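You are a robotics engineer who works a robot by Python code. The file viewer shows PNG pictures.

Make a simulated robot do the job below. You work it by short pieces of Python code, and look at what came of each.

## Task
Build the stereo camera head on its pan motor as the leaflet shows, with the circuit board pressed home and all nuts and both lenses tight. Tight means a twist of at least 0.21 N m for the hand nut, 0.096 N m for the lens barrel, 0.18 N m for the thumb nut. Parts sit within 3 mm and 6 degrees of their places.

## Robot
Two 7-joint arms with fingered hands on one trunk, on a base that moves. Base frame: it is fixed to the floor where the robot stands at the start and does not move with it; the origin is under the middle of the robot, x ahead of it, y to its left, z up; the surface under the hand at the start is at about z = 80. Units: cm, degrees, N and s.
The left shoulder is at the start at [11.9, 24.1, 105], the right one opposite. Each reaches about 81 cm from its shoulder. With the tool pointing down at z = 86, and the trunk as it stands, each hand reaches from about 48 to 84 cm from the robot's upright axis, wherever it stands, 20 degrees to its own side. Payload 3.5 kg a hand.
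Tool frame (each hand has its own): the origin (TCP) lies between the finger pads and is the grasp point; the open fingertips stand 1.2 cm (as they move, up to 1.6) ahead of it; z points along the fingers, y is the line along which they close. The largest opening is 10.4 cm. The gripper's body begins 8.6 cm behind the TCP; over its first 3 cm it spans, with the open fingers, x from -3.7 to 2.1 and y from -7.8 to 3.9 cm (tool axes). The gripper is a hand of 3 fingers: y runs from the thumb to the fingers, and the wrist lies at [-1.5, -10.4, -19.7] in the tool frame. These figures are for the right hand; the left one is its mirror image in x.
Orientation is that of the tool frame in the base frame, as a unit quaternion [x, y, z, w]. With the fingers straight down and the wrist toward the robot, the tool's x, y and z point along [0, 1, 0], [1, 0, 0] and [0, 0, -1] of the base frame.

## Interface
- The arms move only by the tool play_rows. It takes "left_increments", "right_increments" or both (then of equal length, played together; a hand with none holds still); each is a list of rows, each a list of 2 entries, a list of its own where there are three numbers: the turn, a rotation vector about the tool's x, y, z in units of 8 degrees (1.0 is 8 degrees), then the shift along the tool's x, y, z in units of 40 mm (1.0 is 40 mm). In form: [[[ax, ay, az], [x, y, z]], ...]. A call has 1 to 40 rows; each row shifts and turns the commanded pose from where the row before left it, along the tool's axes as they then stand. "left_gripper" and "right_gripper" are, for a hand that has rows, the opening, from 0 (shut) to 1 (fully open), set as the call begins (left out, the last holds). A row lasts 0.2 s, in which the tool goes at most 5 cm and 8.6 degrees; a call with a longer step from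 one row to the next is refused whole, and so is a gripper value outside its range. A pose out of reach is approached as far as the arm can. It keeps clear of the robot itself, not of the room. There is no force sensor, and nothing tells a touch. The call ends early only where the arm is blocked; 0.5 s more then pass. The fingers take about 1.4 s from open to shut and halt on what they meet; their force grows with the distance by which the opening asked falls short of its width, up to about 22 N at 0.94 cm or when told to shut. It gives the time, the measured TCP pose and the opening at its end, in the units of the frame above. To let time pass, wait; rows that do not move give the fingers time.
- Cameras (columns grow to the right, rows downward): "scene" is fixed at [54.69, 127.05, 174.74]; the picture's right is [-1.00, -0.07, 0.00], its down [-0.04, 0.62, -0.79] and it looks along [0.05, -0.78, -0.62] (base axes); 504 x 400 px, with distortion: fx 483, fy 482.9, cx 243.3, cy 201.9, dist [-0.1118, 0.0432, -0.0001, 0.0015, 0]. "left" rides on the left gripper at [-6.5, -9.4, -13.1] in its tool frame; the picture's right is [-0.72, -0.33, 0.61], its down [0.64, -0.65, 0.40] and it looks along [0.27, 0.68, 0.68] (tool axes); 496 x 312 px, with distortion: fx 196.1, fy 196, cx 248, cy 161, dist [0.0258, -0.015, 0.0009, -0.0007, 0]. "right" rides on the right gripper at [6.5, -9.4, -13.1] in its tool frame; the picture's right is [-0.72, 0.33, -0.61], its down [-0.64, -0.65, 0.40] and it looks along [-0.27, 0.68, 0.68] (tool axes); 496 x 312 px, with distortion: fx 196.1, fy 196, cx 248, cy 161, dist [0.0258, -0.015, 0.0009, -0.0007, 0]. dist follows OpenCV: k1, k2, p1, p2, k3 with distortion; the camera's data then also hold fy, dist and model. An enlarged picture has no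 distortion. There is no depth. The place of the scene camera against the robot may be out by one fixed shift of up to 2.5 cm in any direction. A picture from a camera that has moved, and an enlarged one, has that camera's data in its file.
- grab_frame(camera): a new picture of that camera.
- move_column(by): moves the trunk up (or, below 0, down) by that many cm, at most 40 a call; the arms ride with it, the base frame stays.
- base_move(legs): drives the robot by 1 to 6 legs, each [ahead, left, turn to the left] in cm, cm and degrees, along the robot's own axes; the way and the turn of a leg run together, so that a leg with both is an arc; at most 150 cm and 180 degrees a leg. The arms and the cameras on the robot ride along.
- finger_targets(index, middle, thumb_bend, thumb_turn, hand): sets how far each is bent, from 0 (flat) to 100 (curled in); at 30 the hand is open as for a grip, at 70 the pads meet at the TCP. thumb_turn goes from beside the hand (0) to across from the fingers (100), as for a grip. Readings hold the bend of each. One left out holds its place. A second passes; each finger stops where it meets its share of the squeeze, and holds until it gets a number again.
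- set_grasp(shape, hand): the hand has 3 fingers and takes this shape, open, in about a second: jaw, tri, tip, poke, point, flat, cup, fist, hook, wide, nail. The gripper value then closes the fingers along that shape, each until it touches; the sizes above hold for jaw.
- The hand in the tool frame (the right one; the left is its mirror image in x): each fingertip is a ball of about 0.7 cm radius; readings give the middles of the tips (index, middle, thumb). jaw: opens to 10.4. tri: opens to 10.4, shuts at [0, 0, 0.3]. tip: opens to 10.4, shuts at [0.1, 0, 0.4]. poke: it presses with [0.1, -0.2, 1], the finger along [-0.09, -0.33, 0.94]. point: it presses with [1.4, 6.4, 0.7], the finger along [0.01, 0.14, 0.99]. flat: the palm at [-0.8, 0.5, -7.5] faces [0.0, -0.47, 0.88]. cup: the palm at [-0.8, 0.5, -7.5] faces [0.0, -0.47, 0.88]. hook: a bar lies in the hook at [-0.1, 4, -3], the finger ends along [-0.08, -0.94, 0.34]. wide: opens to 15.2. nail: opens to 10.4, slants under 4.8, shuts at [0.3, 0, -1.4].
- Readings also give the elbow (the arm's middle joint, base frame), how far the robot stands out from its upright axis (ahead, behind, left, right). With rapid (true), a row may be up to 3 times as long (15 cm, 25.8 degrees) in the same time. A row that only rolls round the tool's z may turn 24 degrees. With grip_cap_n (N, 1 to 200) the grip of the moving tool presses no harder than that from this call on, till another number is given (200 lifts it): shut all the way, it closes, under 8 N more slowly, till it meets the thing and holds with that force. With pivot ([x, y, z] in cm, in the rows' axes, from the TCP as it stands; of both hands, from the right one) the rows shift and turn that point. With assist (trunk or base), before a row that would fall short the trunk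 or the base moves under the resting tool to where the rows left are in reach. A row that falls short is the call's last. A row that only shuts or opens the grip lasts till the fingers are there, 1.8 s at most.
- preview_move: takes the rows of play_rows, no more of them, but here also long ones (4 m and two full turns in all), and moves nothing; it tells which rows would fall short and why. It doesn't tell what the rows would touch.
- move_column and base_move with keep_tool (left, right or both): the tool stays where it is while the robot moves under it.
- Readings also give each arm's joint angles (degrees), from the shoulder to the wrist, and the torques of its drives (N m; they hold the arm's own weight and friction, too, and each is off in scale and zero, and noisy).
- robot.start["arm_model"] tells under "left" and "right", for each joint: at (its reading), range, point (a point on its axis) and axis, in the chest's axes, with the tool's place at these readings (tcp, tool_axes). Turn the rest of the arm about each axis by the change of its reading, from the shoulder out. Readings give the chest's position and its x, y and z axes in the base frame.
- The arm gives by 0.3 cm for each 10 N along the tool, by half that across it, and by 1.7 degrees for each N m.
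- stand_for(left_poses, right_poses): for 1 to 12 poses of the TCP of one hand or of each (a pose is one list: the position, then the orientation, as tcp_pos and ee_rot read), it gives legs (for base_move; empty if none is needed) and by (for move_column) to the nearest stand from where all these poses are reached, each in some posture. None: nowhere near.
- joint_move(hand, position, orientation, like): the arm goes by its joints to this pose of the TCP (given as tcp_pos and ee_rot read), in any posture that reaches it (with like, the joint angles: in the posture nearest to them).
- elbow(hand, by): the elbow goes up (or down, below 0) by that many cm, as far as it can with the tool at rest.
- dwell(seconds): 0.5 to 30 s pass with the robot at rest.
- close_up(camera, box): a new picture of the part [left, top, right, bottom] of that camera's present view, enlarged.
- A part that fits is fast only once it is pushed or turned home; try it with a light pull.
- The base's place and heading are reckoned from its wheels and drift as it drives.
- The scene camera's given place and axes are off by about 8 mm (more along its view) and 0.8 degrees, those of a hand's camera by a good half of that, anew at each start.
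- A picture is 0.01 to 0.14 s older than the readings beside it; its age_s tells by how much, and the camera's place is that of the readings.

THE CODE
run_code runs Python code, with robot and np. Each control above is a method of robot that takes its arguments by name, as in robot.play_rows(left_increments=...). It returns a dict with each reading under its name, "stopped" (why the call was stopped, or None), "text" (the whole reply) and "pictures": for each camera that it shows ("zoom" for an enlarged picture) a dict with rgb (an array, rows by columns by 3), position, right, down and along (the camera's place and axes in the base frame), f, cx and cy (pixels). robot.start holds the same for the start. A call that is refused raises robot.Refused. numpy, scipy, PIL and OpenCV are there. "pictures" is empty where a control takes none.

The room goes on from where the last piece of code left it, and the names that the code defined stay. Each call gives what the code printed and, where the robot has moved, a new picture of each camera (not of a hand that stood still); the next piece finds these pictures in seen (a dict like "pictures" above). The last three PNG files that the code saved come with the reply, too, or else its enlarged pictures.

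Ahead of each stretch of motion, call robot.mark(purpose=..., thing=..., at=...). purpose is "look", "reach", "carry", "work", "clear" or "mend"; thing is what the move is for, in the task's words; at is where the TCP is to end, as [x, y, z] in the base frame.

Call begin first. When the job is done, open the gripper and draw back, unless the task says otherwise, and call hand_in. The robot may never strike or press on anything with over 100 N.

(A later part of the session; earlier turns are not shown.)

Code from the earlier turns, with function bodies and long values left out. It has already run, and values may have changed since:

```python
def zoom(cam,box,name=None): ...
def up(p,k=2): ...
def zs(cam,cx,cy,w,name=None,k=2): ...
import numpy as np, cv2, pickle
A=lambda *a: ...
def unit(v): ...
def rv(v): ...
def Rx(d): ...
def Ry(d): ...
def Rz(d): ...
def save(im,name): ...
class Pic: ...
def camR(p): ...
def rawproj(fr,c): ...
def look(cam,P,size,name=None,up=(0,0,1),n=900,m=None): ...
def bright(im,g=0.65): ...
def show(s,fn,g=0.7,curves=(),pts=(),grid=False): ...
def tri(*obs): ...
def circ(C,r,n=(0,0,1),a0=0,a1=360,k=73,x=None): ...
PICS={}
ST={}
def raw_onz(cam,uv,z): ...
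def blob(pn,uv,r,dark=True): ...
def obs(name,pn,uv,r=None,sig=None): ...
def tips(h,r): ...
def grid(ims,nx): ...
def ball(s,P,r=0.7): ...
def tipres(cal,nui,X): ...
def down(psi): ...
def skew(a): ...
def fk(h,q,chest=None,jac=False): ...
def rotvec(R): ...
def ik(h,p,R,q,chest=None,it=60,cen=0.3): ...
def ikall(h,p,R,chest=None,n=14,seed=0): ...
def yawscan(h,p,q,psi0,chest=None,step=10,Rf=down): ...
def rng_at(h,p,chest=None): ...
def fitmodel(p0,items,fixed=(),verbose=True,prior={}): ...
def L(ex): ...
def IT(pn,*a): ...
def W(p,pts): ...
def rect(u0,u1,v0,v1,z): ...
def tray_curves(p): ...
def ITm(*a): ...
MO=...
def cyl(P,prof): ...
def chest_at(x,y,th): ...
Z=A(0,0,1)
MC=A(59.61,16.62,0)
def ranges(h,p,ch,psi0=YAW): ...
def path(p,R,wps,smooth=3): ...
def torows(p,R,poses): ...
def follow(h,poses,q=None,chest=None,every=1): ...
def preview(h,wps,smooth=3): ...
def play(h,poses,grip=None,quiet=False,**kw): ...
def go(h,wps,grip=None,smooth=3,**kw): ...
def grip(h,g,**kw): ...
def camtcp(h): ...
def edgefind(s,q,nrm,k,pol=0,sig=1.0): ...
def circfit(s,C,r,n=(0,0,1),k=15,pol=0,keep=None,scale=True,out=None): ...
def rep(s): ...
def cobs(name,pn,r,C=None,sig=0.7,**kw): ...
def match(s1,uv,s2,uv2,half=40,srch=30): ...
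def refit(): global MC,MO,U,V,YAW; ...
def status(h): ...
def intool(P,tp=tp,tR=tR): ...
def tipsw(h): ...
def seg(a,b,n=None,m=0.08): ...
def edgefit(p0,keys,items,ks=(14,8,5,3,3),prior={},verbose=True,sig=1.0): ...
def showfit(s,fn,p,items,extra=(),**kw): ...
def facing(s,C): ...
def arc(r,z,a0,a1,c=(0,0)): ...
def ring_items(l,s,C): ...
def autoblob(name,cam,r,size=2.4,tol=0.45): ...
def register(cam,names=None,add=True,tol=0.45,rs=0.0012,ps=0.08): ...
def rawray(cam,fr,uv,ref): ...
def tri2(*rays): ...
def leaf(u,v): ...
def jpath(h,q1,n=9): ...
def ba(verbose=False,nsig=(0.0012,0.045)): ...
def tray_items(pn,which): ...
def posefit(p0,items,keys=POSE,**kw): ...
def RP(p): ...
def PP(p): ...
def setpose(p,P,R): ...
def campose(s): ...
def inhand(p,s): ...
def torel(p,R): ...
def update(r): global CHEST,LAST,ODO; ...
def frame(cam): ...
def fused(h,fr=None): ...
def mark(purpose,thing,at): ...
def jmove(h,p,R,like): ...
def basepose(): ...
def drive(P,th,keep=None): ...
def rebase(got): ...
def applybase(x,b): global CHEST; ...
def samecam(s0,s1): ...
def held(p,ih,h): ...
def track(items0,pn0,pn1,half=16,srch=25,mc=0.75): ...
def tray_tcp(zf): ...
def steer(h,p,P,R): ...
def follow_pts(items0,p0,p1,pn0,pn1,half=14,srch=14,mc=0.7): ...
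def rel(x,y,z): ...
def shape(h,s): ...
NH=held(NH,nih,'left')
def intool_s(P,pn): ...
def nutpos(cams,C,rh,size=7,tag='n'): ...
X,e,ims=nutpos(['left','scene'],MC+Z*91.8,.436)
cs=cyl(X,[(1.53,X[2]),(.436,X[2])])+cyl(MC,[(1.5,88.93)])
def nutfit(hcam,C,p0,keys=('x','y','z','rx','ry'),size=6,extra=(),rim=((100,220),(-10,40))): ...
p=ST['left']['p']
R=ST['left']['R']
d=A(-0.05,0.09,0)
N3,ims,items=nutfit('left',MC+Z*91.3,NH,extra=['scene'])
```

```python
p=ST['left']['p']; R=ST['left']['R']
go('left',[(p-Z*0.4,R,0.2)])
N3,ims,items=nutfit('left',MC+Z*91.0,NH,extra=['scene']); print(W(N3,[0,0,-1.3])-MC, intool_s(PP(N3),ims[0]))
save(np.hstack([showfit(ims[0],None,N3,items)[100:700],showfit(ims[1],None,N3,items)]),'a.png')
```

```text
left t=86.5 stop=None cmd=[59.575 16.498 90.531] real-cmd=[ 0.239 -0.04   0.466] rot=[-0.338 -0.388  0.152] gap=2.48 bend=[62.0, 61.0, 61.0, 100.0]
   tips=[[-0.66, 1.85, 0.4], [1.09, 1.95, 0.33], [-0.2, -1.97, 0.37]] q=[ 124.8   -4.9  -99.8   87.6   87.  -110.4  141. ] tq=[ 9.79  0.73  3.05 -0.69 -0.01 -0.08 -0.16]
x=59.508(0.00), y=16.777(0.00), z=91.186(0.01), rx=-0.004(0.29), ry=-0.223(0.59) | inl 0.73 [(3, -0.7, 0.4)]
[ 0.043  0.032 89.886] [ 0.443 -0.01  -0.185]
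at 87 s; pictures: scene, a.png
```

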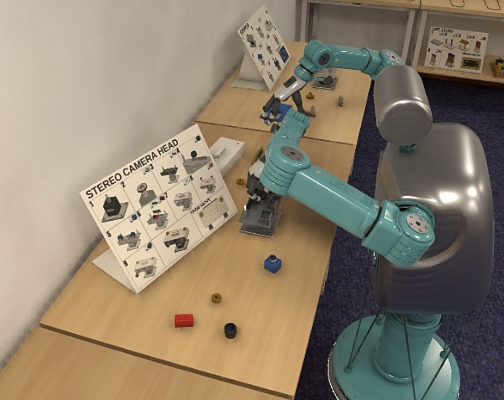

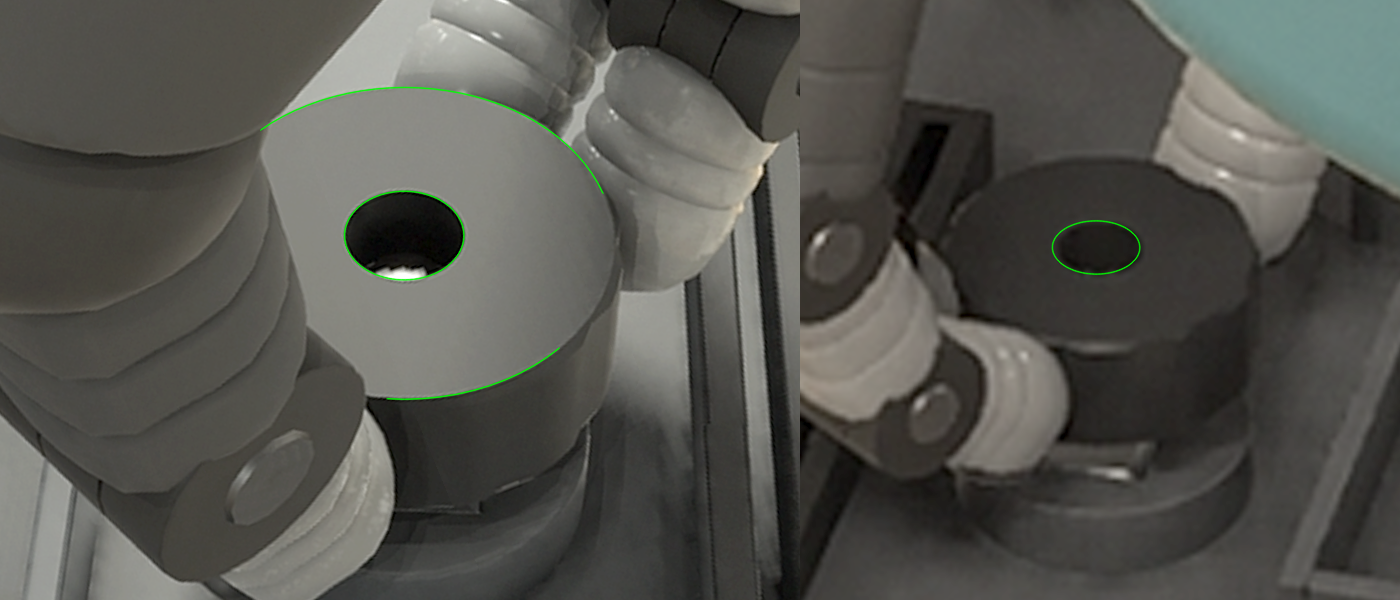

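```python
def turn_poses(h,C,axis,deg,dz=0.0,drift=np.zeros(3),step=8.3,ease=True):
    "poses that turn the hand about the line (C, axis) by deg, moving dz along it"
    p,R=ST[h]['p'],ST[h]['R']; n=int(np.ceil(abs(deg)/step)); w=np.ones(n)
    if ease: w=np.r_[0.5,np.ones(n-1),0.5]
    t=np.cumsum(w)/w.sum(); out=[]
    for s in t:
        D=rv(A(axis)*np.radians(deg*s)); out.append((C+D@(p-C)+A(axis)*dz*s+drift*s,D@R))
    return out
mark('work','hand nut',MC+Z*90.6)
p=ST['left']['p']; R=ST['left']['R']; Cc=p+R@A(0.44,-0.01,0); print(Cc-MC)
dr=(MC-Cc)*0.7; dr[2]=0
play('left',turn_poses('left',Cc,Z,-180,dz=0.05,drift=dr))
N3,ims,items=nutfit('left',MC+Z*91.0,NH); 
b=look('right',MC+Z*90.5,7,'n_r5'); c=look('scene',MC+Z*90.5,8,'n_s5')
showfit(ims[0],'a.png',N3,items); cs=cyl(MC,[(1.5,88.93),(1.53,91.19),(.436,91.19)]); show(b,'b.png',curves=cs); show(c,'c.png',curves=cs)
```

```text
[-0.198  0.073 90.539]
left t=91.5 stop=None cmd=[59.11  17.087 90.581] real-cmd=[0.105 0.023 0.221] rot=[-0.032 -0.261  0.055] gap=2.55 bend=[64.0, 62.0, 60.0, 100.0]
   tips=[[-0.59, 1.64, 0.38], [1.09, 1.95, 0.33], [0.02, -2.01, 0.26]] q=[108.3  17.5 -82.6  79.4 123.7 -80.5 -64.7] tq=[13.52 -1.22  4.52  0.52  0.48  0.35 -0.17]
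x=59.652(0.02), y=16.686(0.10), z=91.057(0.12), rx=0.154(0.67), ry=-0.387(0.67) | inl 0.94 []
at 91 s; pictures: scene, left, a.png, b.png, c.png
```

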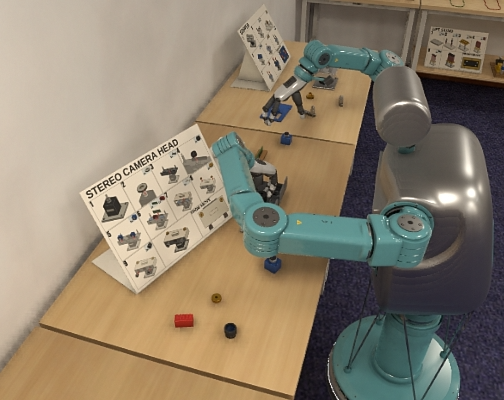

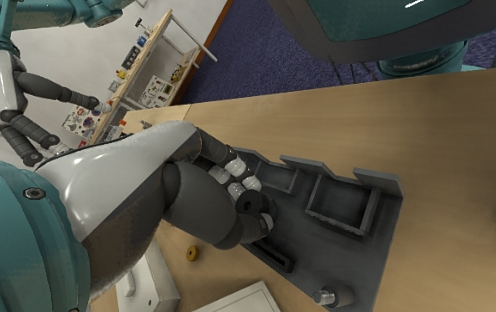

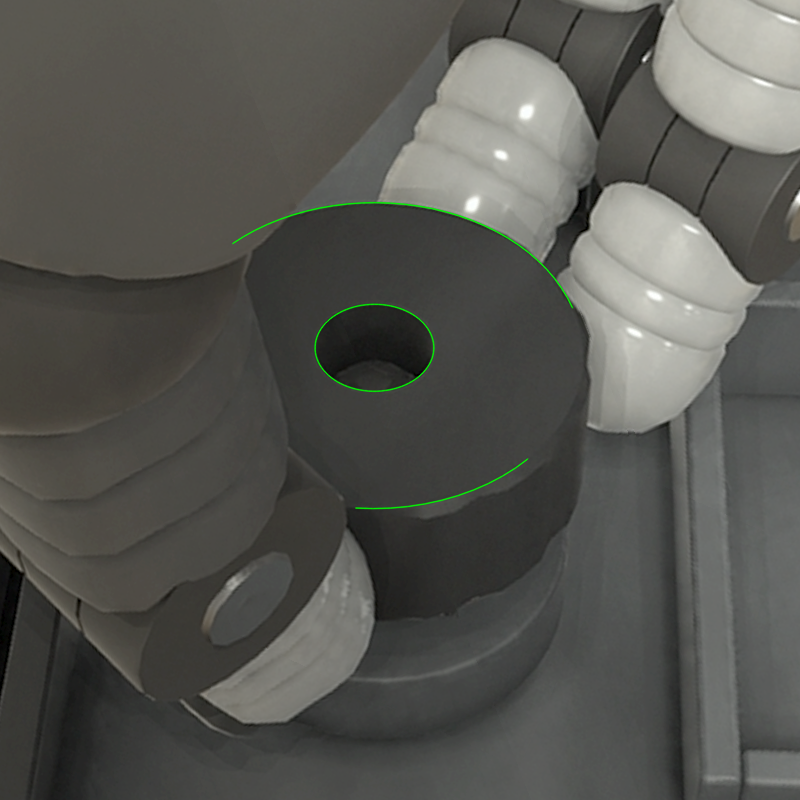

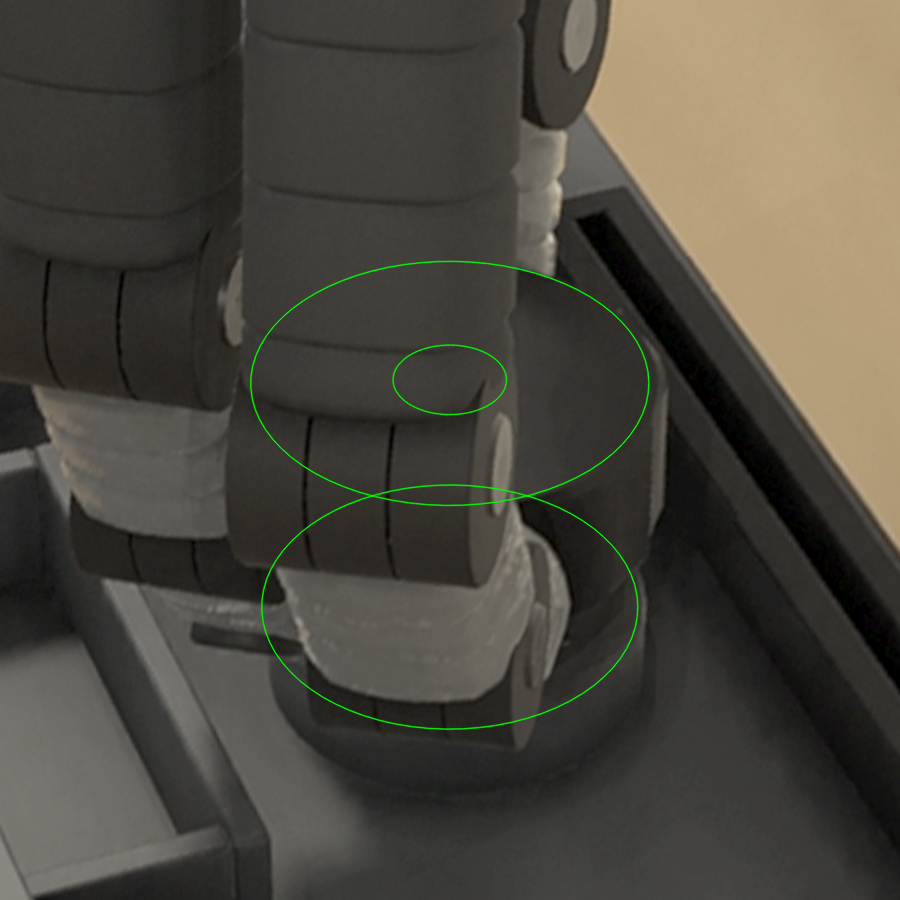

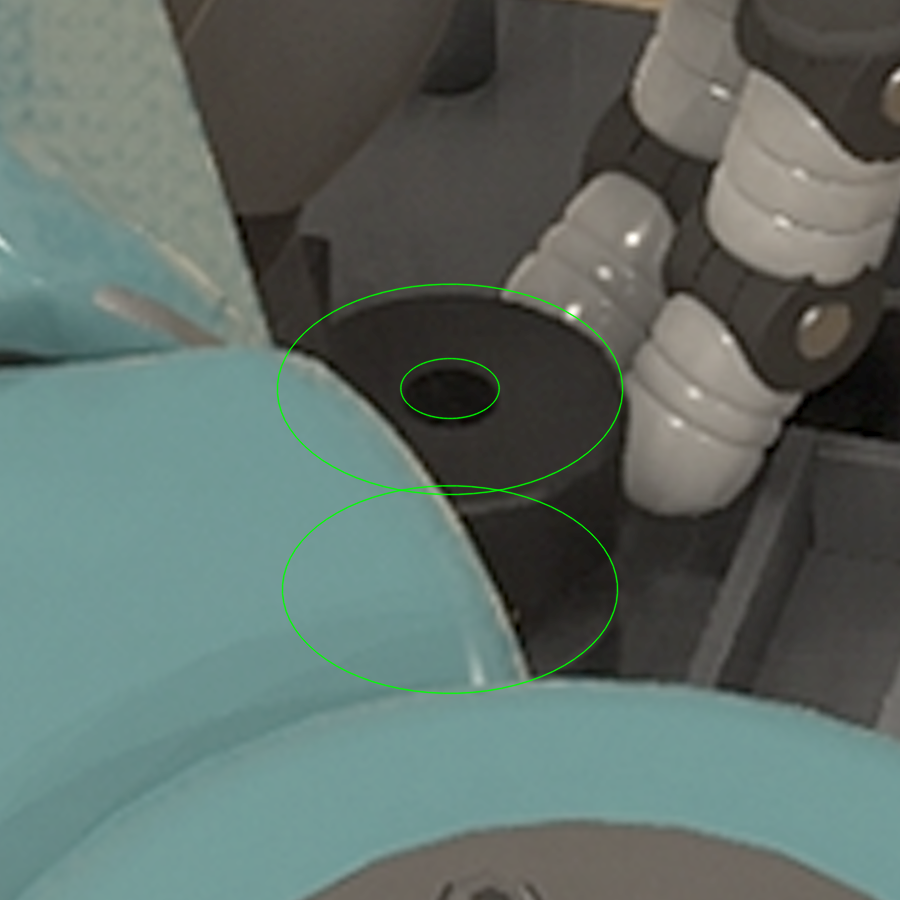

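```python
def roll(h,deg,piv,step=20,grip=None,**kw):
    "pure roll about the tool's z through the pivot (tool frame); positive = clockwise seen along the fingers"
    n=int(np.ceil(abs(deg)/step)); w=np.r_[0.5,np.ones(n-1),0.5]; w=w/w.sum()*deg
    a={h+'_increments':[[[0,0,float(x/8)],[0,0,0]] for x in w],'pivot':[float(x) for x in piv]}
    if grip is not None: a[h+'_gripper']=grip
    r=robot.play_rows(**a,**kw); update(r); s=ST[h]; C=s['p']+s['R']@A(piv); s['R']=s['R']@Rz(deg); s['p']=C-s['R']@A(piv)
    if r['stopped'] or 'short' in r['text']: print('!!',r['text']); status(h); raise RuntimeError('stopped')
    return r
def lag(h):
    pf,Rf=fused(h); return np.degrees(rotvec(ST[h]['R'].T@Rf))
def nutz(cam,C,rh,size=4):
    s=look(cam,C,size,n=450); uv=circfit(s,C,rh,k=30,pol=1); p,d=s.ray(uv); n=np.r_[unit(d[:2]),0]; X=p+d*np.dot(C-p,n)/np.dot(d,n)
    print('  nut top',cam,X,rep(s)); return X,s
PV=A(0.42,0,0); ims=[]
X,s=nutz('scene',MC+Z*91.1,.436); ims.append(show(s,None))
for k in range(2):
    grip('left',0.40,quiet=True); roll('left',-180 if k==0 else -195,PV)
    X,s=nutz('scene',MC+Z*X[2],.436); ims.append(show(s,None))
    grip('left',0.0,grip_cap_n=12,quiet=True); l0=lag('left'); roll('left',195,PV,step=15); status('left'); print('lag',l0,lag('left'))
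    X,s=nutz('scene',MC+Z*(X[2]-.1),.436); ims.append(show(s,None))
save(grid(ims,3),'a.png')
```

```text
nut top scene [59.476 16.745 91.065] r=0.423 mad=0.17 inl=1.00 shift=[-0.5  3.2]
  nut top scene [59.468 16.745 91.067] r=0.424 mad=0.25 inl=0.98 shift=[ 0.3 -0.2]
left t=101.0 stop=None cmd=[59.2   17.149 90.58 ] real-cmd=[ 0.129 -0.024  0.038] rot=[-0.525  0.198  0.213] gap=2.47 bend=[63.0, 61.0, 60.0, 100.0]
   tips=[[-0.61, 1.63, 0.28], [1.12, 1.93, 0.37], [-0.17, -2.01, 0.28]] q=[108.2  11.9 -82.4  70.3 126.3 -90.7 -79.9] tq=[14.67 -1.38  6.25  1.09  1.13  0.64 -0.15]
lag [ 0.036 -0.227 -0.054] [-0.41   0.38  -0.219]
  nut top scene [59.342 16.74  91.184] r=0.144 mad=0.85 inl=0.59 shift=[ 14.5 -19.4]
  nut top scene [59.473 16.745 91.002] r=0.425 mad=0.18 inl=1.00 shift=[-0.2 16.3]
left t=109.9 stop=None cmd=[59.2   17.149 90.58 ] real-cmd=[-0.004 -0.038  0.074] rot=[-0.336  0.333 -0.123] gap=2.3 bend=[63.0, 61.0, 59.0, 100.0]
   tips=[[-0.57, 1.63, 0.43], [1.14, 1.82, 0.34], [0.01, -2.28, 0.29]] q=[108.5  11.8 -82.7  70.3 126.7 -90.8 -80. ] tq=[15.15 -1.19  5.43  0.8   1.13 -0.41  0.01]
lag [-0.08   0.204  0.072] [-0.451  0.147  0.115]
  nut top scene [59.405 16.742 91.04 ] r=0.413 mad=1.81 inl=0.42 shift=[  7.5 -12.3]
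at 110 s; pictures: scene, left, a.png
```

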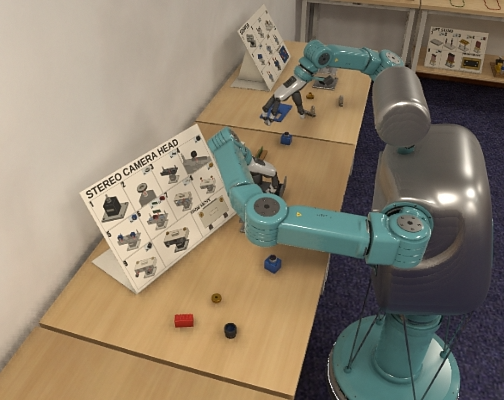

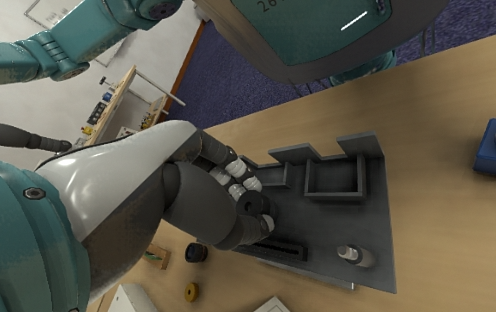

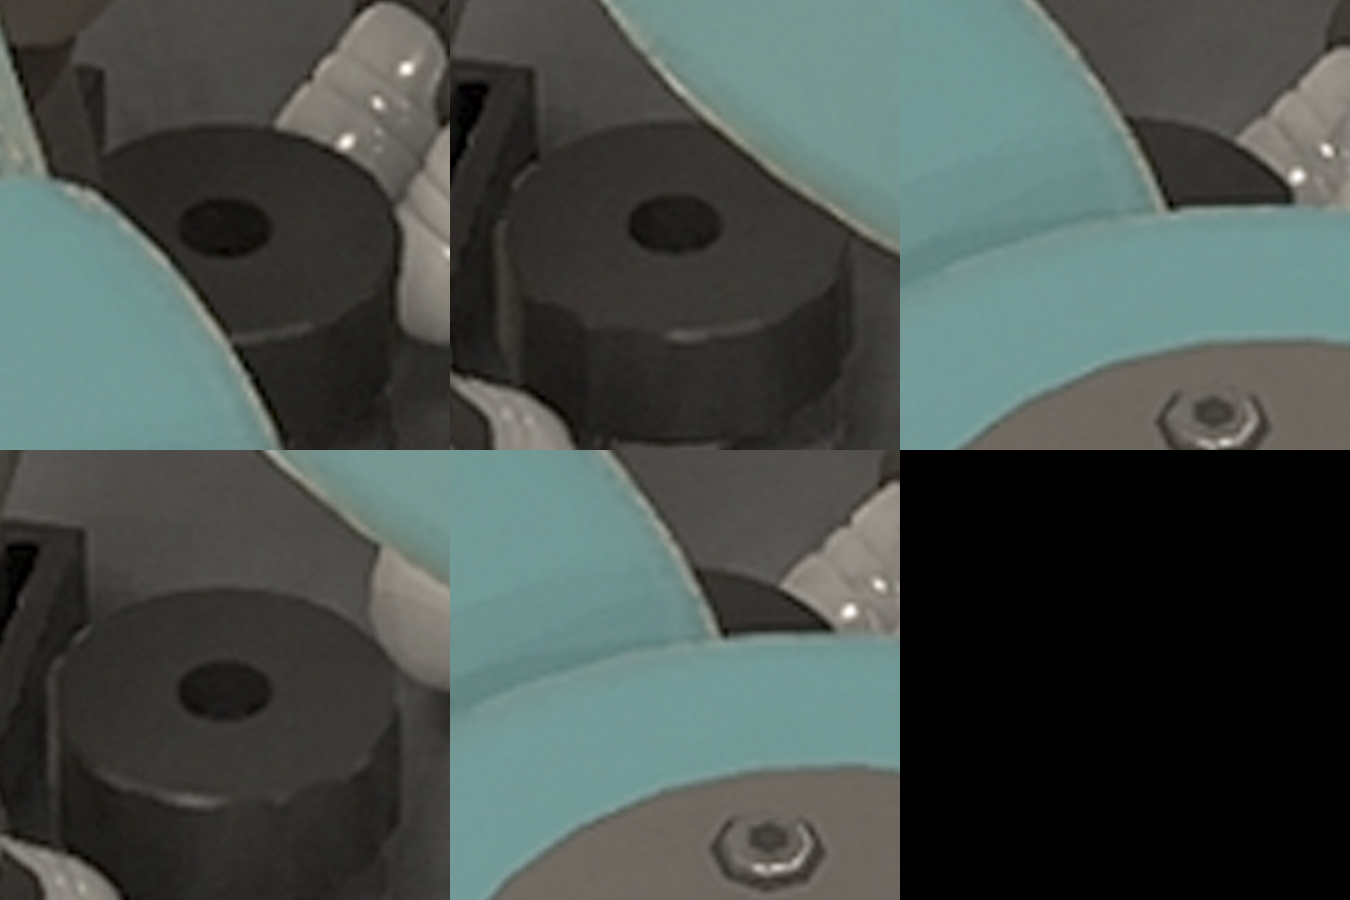

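```python
ims=[]; zs_=[91.002]; zz=90.94
for k in range(5):
    grip('left',0.40,quiet=True); roll('left',-195,PV,step=22)
    X,s=nutz('scene',MC+Z*zz,.43); ims.append(show(s,None)); zs_.append(X[2]); zz=X[2]-0.065
    grip('left',0.0,grip_cap_n=12,quiet=True); roll('left',195,PV,step=17); l1=lag('left'); print(k,LAST['time'],'lag',l1,'tq',ST['left']['tq'],'gap',ST['left']['gap'])
    if l1[2]<-0.55 or zs_[-2]-zs_[-1]<0.03: break
print(zs_); save(grid(ims,3),'a.png'); show(look('left',MC+Z*90,7),'b.png')
```

```text
nut top scene [59.474 16.745 90.939] r=0.426 mad=0.14 inl=1.00 shift=[-0.4  0.1]
0 118.4 lag [-0.421  0.152 -0.169] tq [15.54 -2.64  5.87  1.3   1.24  0.71 -0.09] gap 2.33
  nut top scene [59.466 16.745 90.883] r=0.426 mad=0.26 inl=0.73 shift=[ 0.5 -0.8]
1 127.2 lag [-0.378  0.356  0.037] tq [14.11 -2.47  5.01  1.24  0.83  0.5  -0.21] gap 2.5
  nut top scene [59.465 16.745 90.822] r=0.421 mad=0.34 inl=0.68 shift=[ 0.7 -0.3]
2 135.7 lag [-0.314  0.052  0.207] tq [14.4  -0.67  5.2   1.17  0.68  0.01 -0.02] gap 2.22
  nut top scene [59.464 16.745 90.762] r=0.416 mad=0.39 inl=0.60 shift=[ 0.7 -0.5]
3 143.8 lag [-0.281  0.297 -0.234] tq [15.32 -1.96  5.85  1.27  1.44  0.07 -0.07] gap 2.42
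  nut top scene [59.46  16.744 90.676] r=0.417 mad=0.64 inl=0.58 shift=[1.3 1.9]
4 152.4 lag [-0.417 -0.062 -0.31 ] tq [15.87 -2.22  6.19 -0.31  0.19  1.8  -0.41] gap 2.4
[91.002, np.float64(90.93939438832312), np.float64(90.88325288929259), np.float64(90.82178728710731), np.float64(90.76233282539509), np.float64(90.67582621102056)]
at 152 s; pictures: scene, a.png, b.png
```

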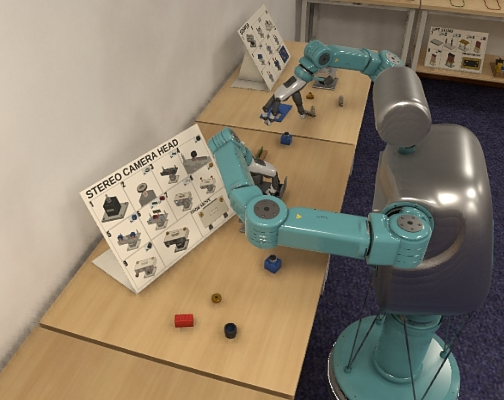

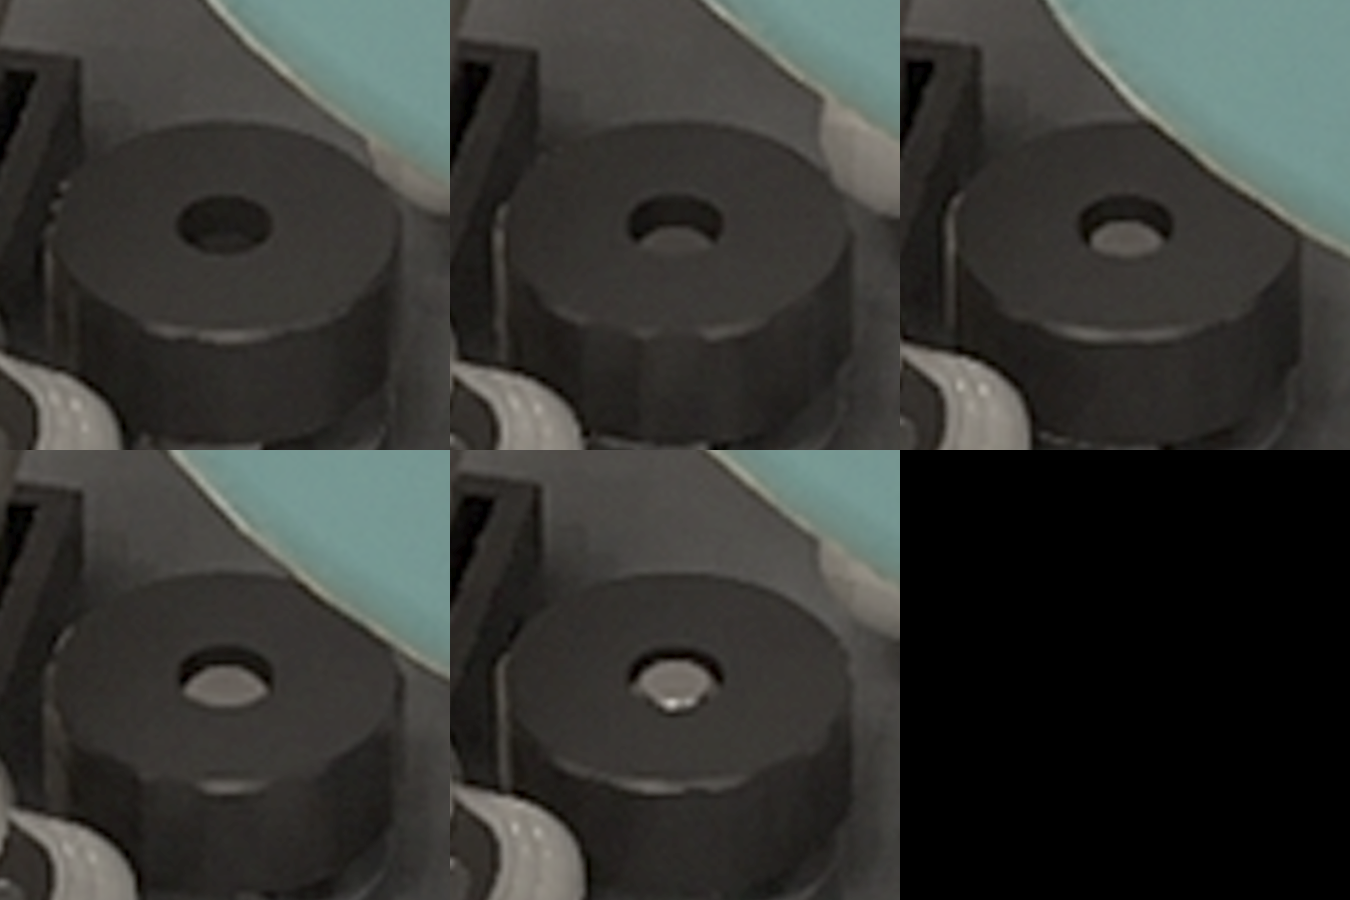

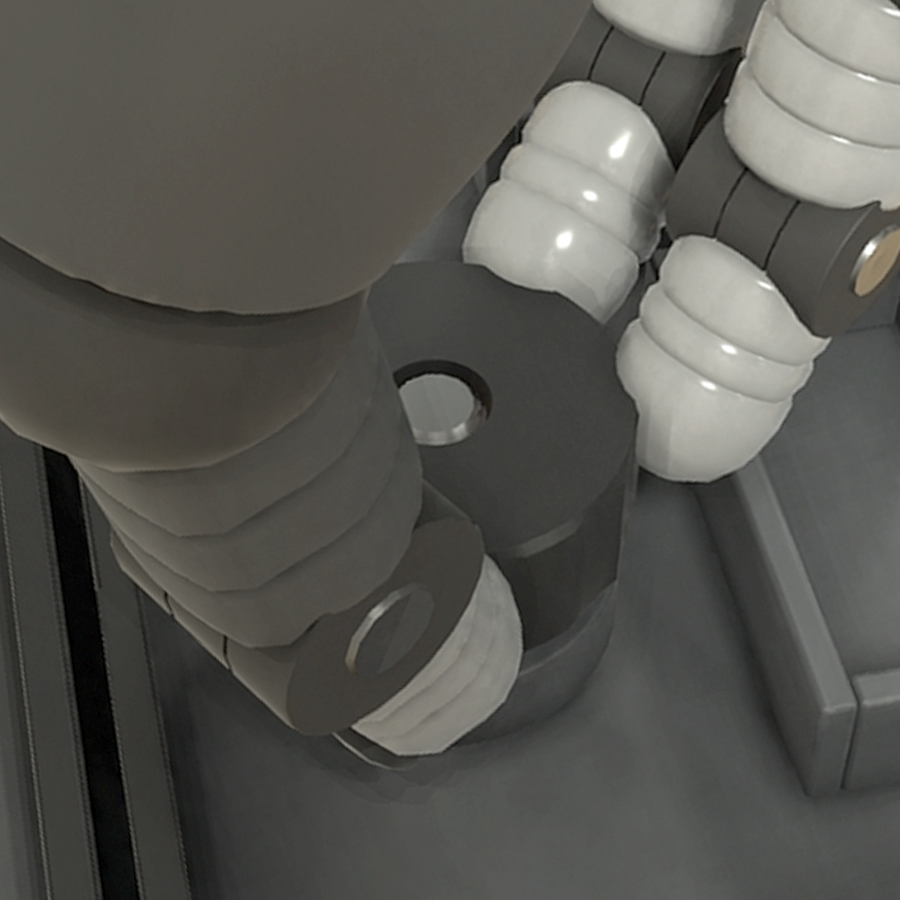

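```python
def flat(s,C,size,ex=(1,0,0),ey=(0,1,0),n=600,g=0.55):
    u,v=np.meshgrid(np.linspace(-size/2,size/2,n),np.linspace(size/2,-size/2,n)); q=s.proj(A(C)+u[...,None]*A(ex)+v[...,None]*A(ey)).astype(np.float32)
    return cv2.remap(bright(s.rgb,g),q[...,0],q[...,1],cv2.INTER_CUBIC)
def wrench(h,dtq):
    p,R,J,P=fk(h,ST[h]['q'],jac=True); J=J.copy(); J[:3]/=100; w=1/A(.6,.6,.4,.4,.15,.15,.06)
    return np.linalg.lstsq(J.T*w[:,None],dtq*w,rcond=None)[0]
Cn=MC+Z*90.63
grip('left',0.0,grip_cap_n=200); l0=lag('left')
a0=look('left',Cn-Z*.5,7); r0=look('right',Cn-Z*.5,6)
roll('left',15,PV,step=4); status('left'); print(l0,lag('left'))
a1=look('left',Cn-Z*.5,7); r1=look('right',Cn-Z*.5,6)
save(np.hstack([flat(a0,Cn,5),flat(a1,Cn,5)]),'a.png'); save(np.hstack([show(r0,None,g=.55),show(r1,None,g=.55)]),'b.png'); save(np.hstack([show(a0,None,g=.55),show(a1,None,g=.55)]),'c.png')
```

```text
left t=153.1 stop=None cmd=[59.2   17.149 90.58 ] real-cmd=[-0.199  0.17   0.053] rot=[-0.238  0.423  0.109] gap=2.04 bend=[67.0, 62.0, 61.0, 99.0]
   tips=[[-0.59, 1.17, 0.28], [1.09, 1.81, 0.33], [-0.44, -1.81, 0.16]] q=[107.3  12.  -80.9  70.9 125.2 -91.6 -78.9] tq=[15.56 -1.96  6.47  0.15  0.27  2.26 -0.5 ]
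left t=154.3 stop=None cmd=[59.304 17.186 90.58 ] real-cmd=[-0.118  0.275  0.111] rot=[-0.257  0.403  0.344] gap=1.95 bend=[67.0, 62.0, 62.0, 99.0]
   tips=[[-0.59, 1.17, 0.28], [1.21, 1.77, 0.42], [-0.36, -1.71, 0.19]] q=[ 108.     6.2  -81.6   62.4  125.6 -101.5  -93.2] tq=[15.68 -3.65  6.12  0.64  0.67  2.21 -0.69]
[-0.483  0.021 -0.119] [-0.441  0.168 -0.353]
at 154 s; pictures: scene, left, a.png, b.png, c.png
```

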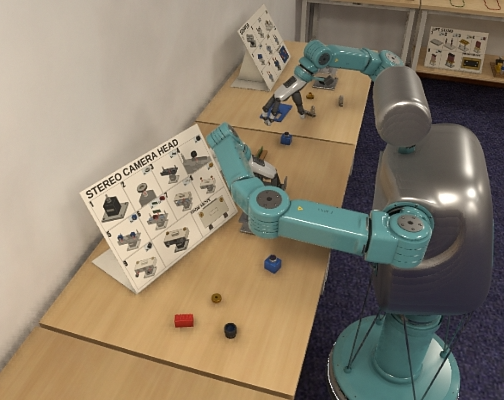

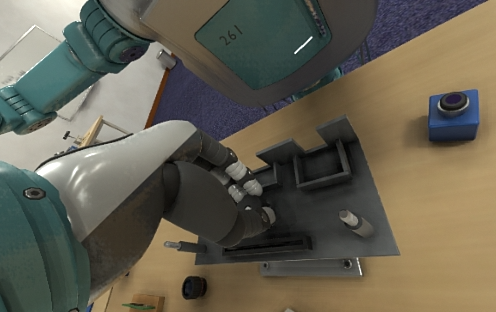

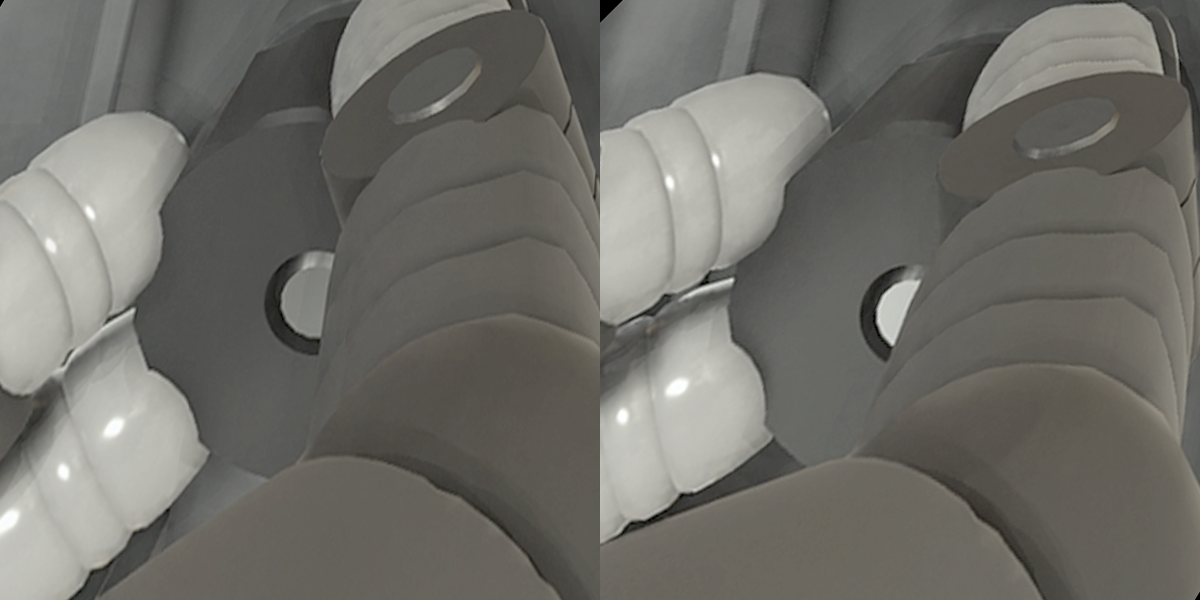

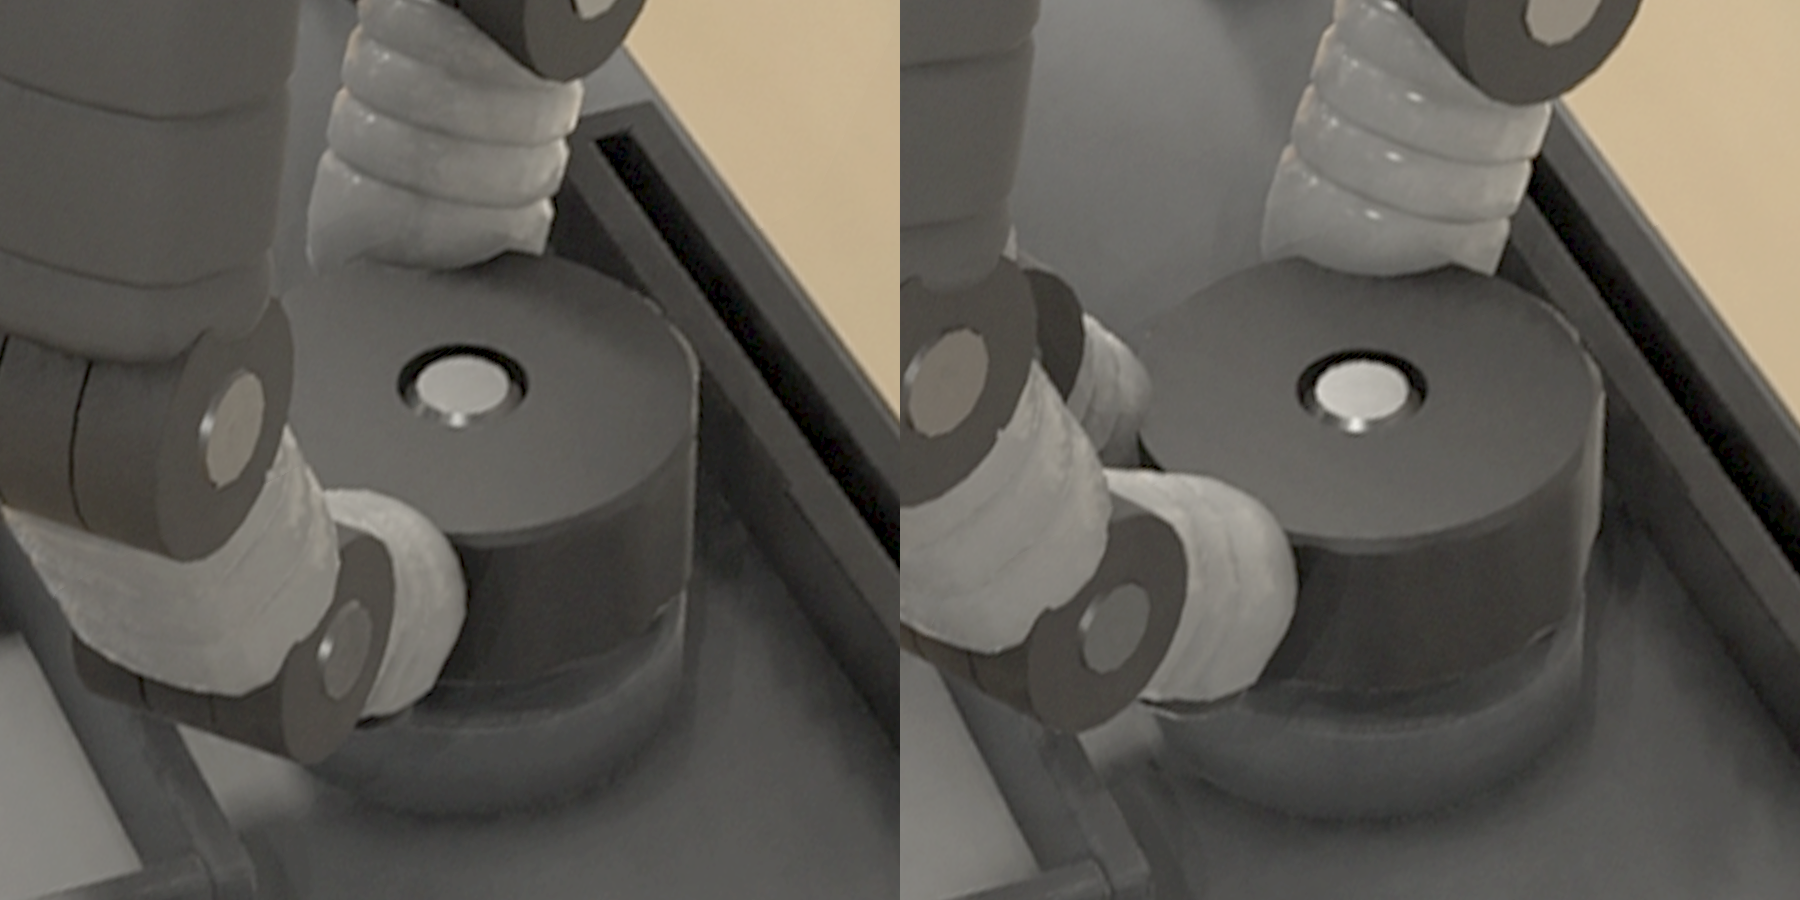

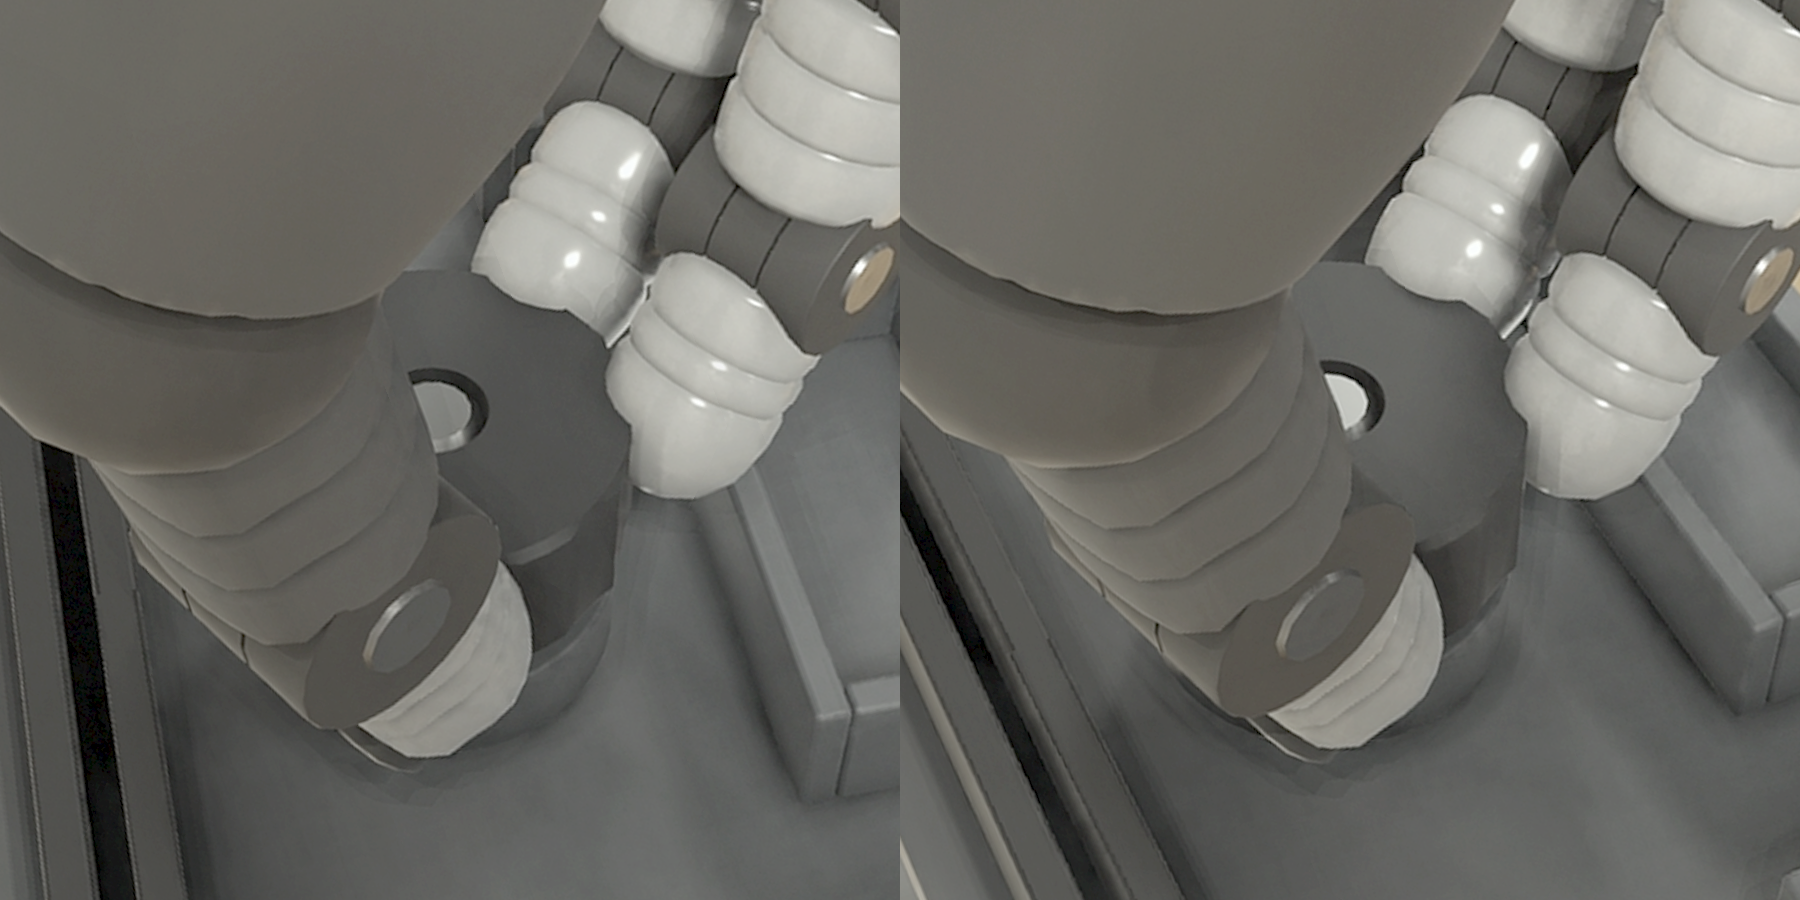

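```python
def centre_in_tool(h,C,r,pol,k=30,size=3.5):
    "where a round feature of known height lies in the commanded tool frame, by the hand's own camera"
    s=look(h,C,size,n=450); uv=circfit(s,C,r,k=k,pol=pol); X=s.onz(uv,C[2]); tp,tR=campose(s); t=tR.T@(X-tp)
    print('  in tool',t,rep(s)); return t,show(s,None,curves=[circ(X,r)])
grip('left',0.40,quiet=False)
Cs=MC+Z*MO['zs']
t1,i1=centre_in_tool('left',Cs,.3,-1)
roll('left',-210,PV,step=22); status('left')
t0,i0=centre_in_tool('left',Cs,.3,-1)
X,s=nutz('scene',MC+Z*90.62,.43)
save(np.hstack([i1,i0,show(s,None)]),'a.png')
```

```text
left t=155.9 stop=None cmd=[59.304 17.186 90.58 ] real-cmd=[-0.095  0.001  0.117] rot=[-0.19  -0.176  0.185] gap=4.25 bend=[54.0, 54.0, 53.0, 100.0]
   tips=[[-0.54, 2.83, 0.3], [1.14, 2.8, 0.41], [0.0, -2.91, 0.31]] q=[ 108.2    5.7  -81.7   62.   125.2 -101.4  -93.4] tq=[15.01  0.11  4.6   0.76  0.28 -0.03 -0.08]
  in tool [ 0.561 -0.172  0.091] r=0.300 mad=0.11 inl=1.00 shift=[-8.6 -4.2]
left t=158.7 stop=None cmd=[59.672 16.463 90.596] real-cmd=[-0.069 -0.06  -0.035] rot=[-0.197 -0.117  0.158] gap=4.21 bend=[54.0, 54.0, 54.0, 100.0]
   tips=[[-0.54, 2.83, 0.3], [1.14, 2.8, 0.41], [0.0, -2.91, 0.31]] q=[ 126.6   -3.7 -100.5   90.1   88.3 -107.7  143. ] tq=[12.7   0.9   4.67 -1.74 -0.6  -0.52 -0.1 ]
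  in tool [ 0.412 -0.008 -0.067] r=0.304 mad=0.15 inl=1.00 shift=[-17.8   7.6]
  nut top scene [59.471 16.745 90.608] r=0.413 mad=0.44 inl=0.65 shift=[0.  1.1]
at 159 s; pictures: scene, left, a.png
```

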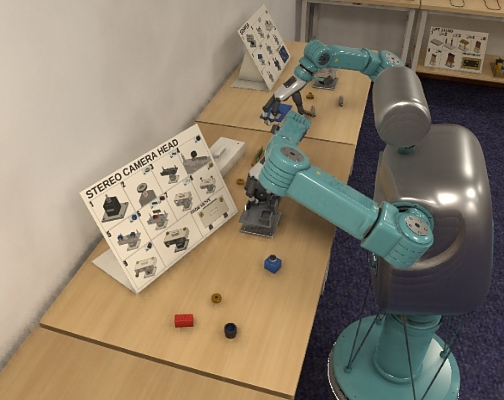

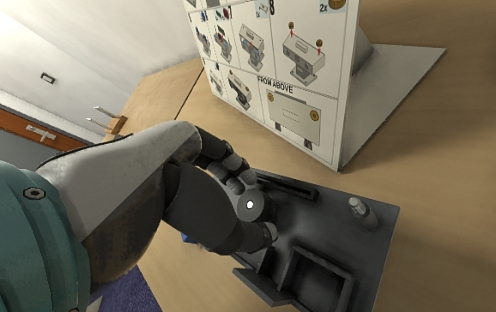

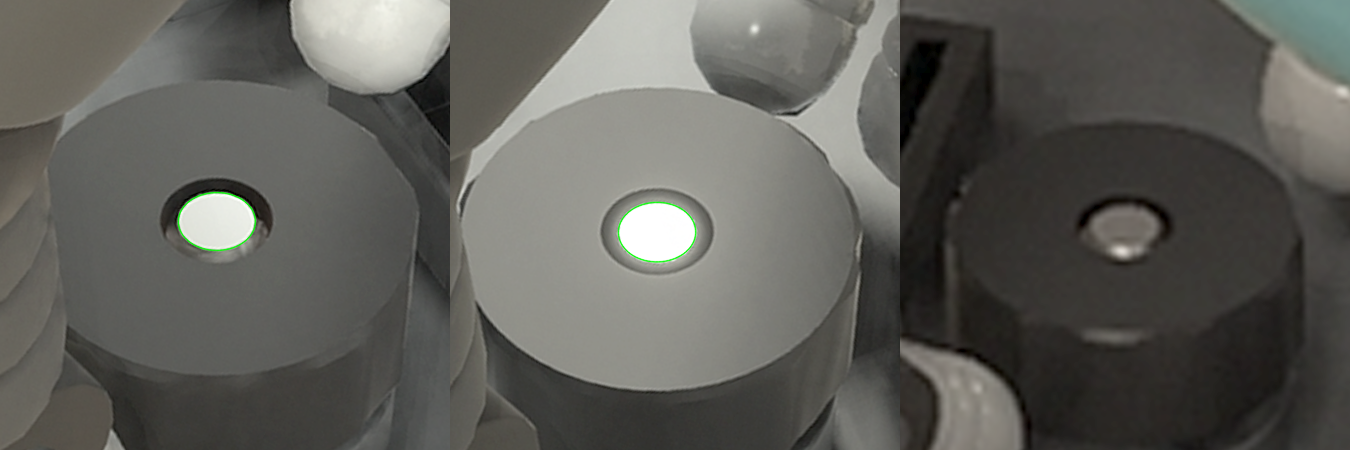

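```python
p=ST['left']['p']; R=ST['left']['R']; PV=A(0.11,0.07,0)
play('left',[(p+R@A(0.21,0,0),R)]*2,quiet=True)
grip('left',0.0,grip_cap_n=16); l0=lag('left'); a0=look('left',Cn-Z*.5,7)
roll('left',195,PV,step=15); status('left'); print(l0,lag('left'))
a1=look('left',Cn-Z*.5,7); r1=look('right',Cn-Z*.5,6)
X,s=nutz('right',MC+Z*90.56,.43)
save(np.hstack([show(a0,None,g=.55),show(a1,None,g=.55)]),'a.png'); show(r1,'b.png',g=.55)
```

```text
left t=160.6 stop=None cmd=[59.531 16.619 90.592] real-cmd=[-0.037 -0.094  0.068] rot=[-0.194 -0.072  0.14 ] gap=2.65 bend=[61.0, 61.0, 60.0, 100.0]
   tips=[[-0.59, 2.06, 0.37], [1.26, 1.95, 0.39], [-0.08, -2.03, 0.29]] q=[ 126.7   -3.4 -100.3   90.8   88.5 -107.8  143.4] tq=[12.37  0.98  4.71 -1.26 -0.47 -0.55 -0.18]
left t=163.9 stop=None cmd=[59.522 16.877 90.587] real-cmd=[-0.726 -0.239 -0.055] rot=[-0.508  0.266 -0.252] gap=1.38 bend=[68.0, 67.0, 77.0, 95.0]
   tips=[[-0.59, 1.19, 0.28], [1.08, 1.2, 0.28], [-1.5, 0.64, -0.53]] q=[107.2  11.  -81.5  69.9 125.4 -91.  -79.7] tq=[19.2   4.94  6.07 -4.63 -3.02  1.13 -0.65]
[ 0.074 -0.194 -0.139] [-0.472  0.331  0.244]
  nut top right [59.519 16.713 90.647] r=0.432 mad=0.22 inl=0.72 shift=[ 6.6 -7.5]
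at 164 s; pictures: scene, left, a.png, b.png
```

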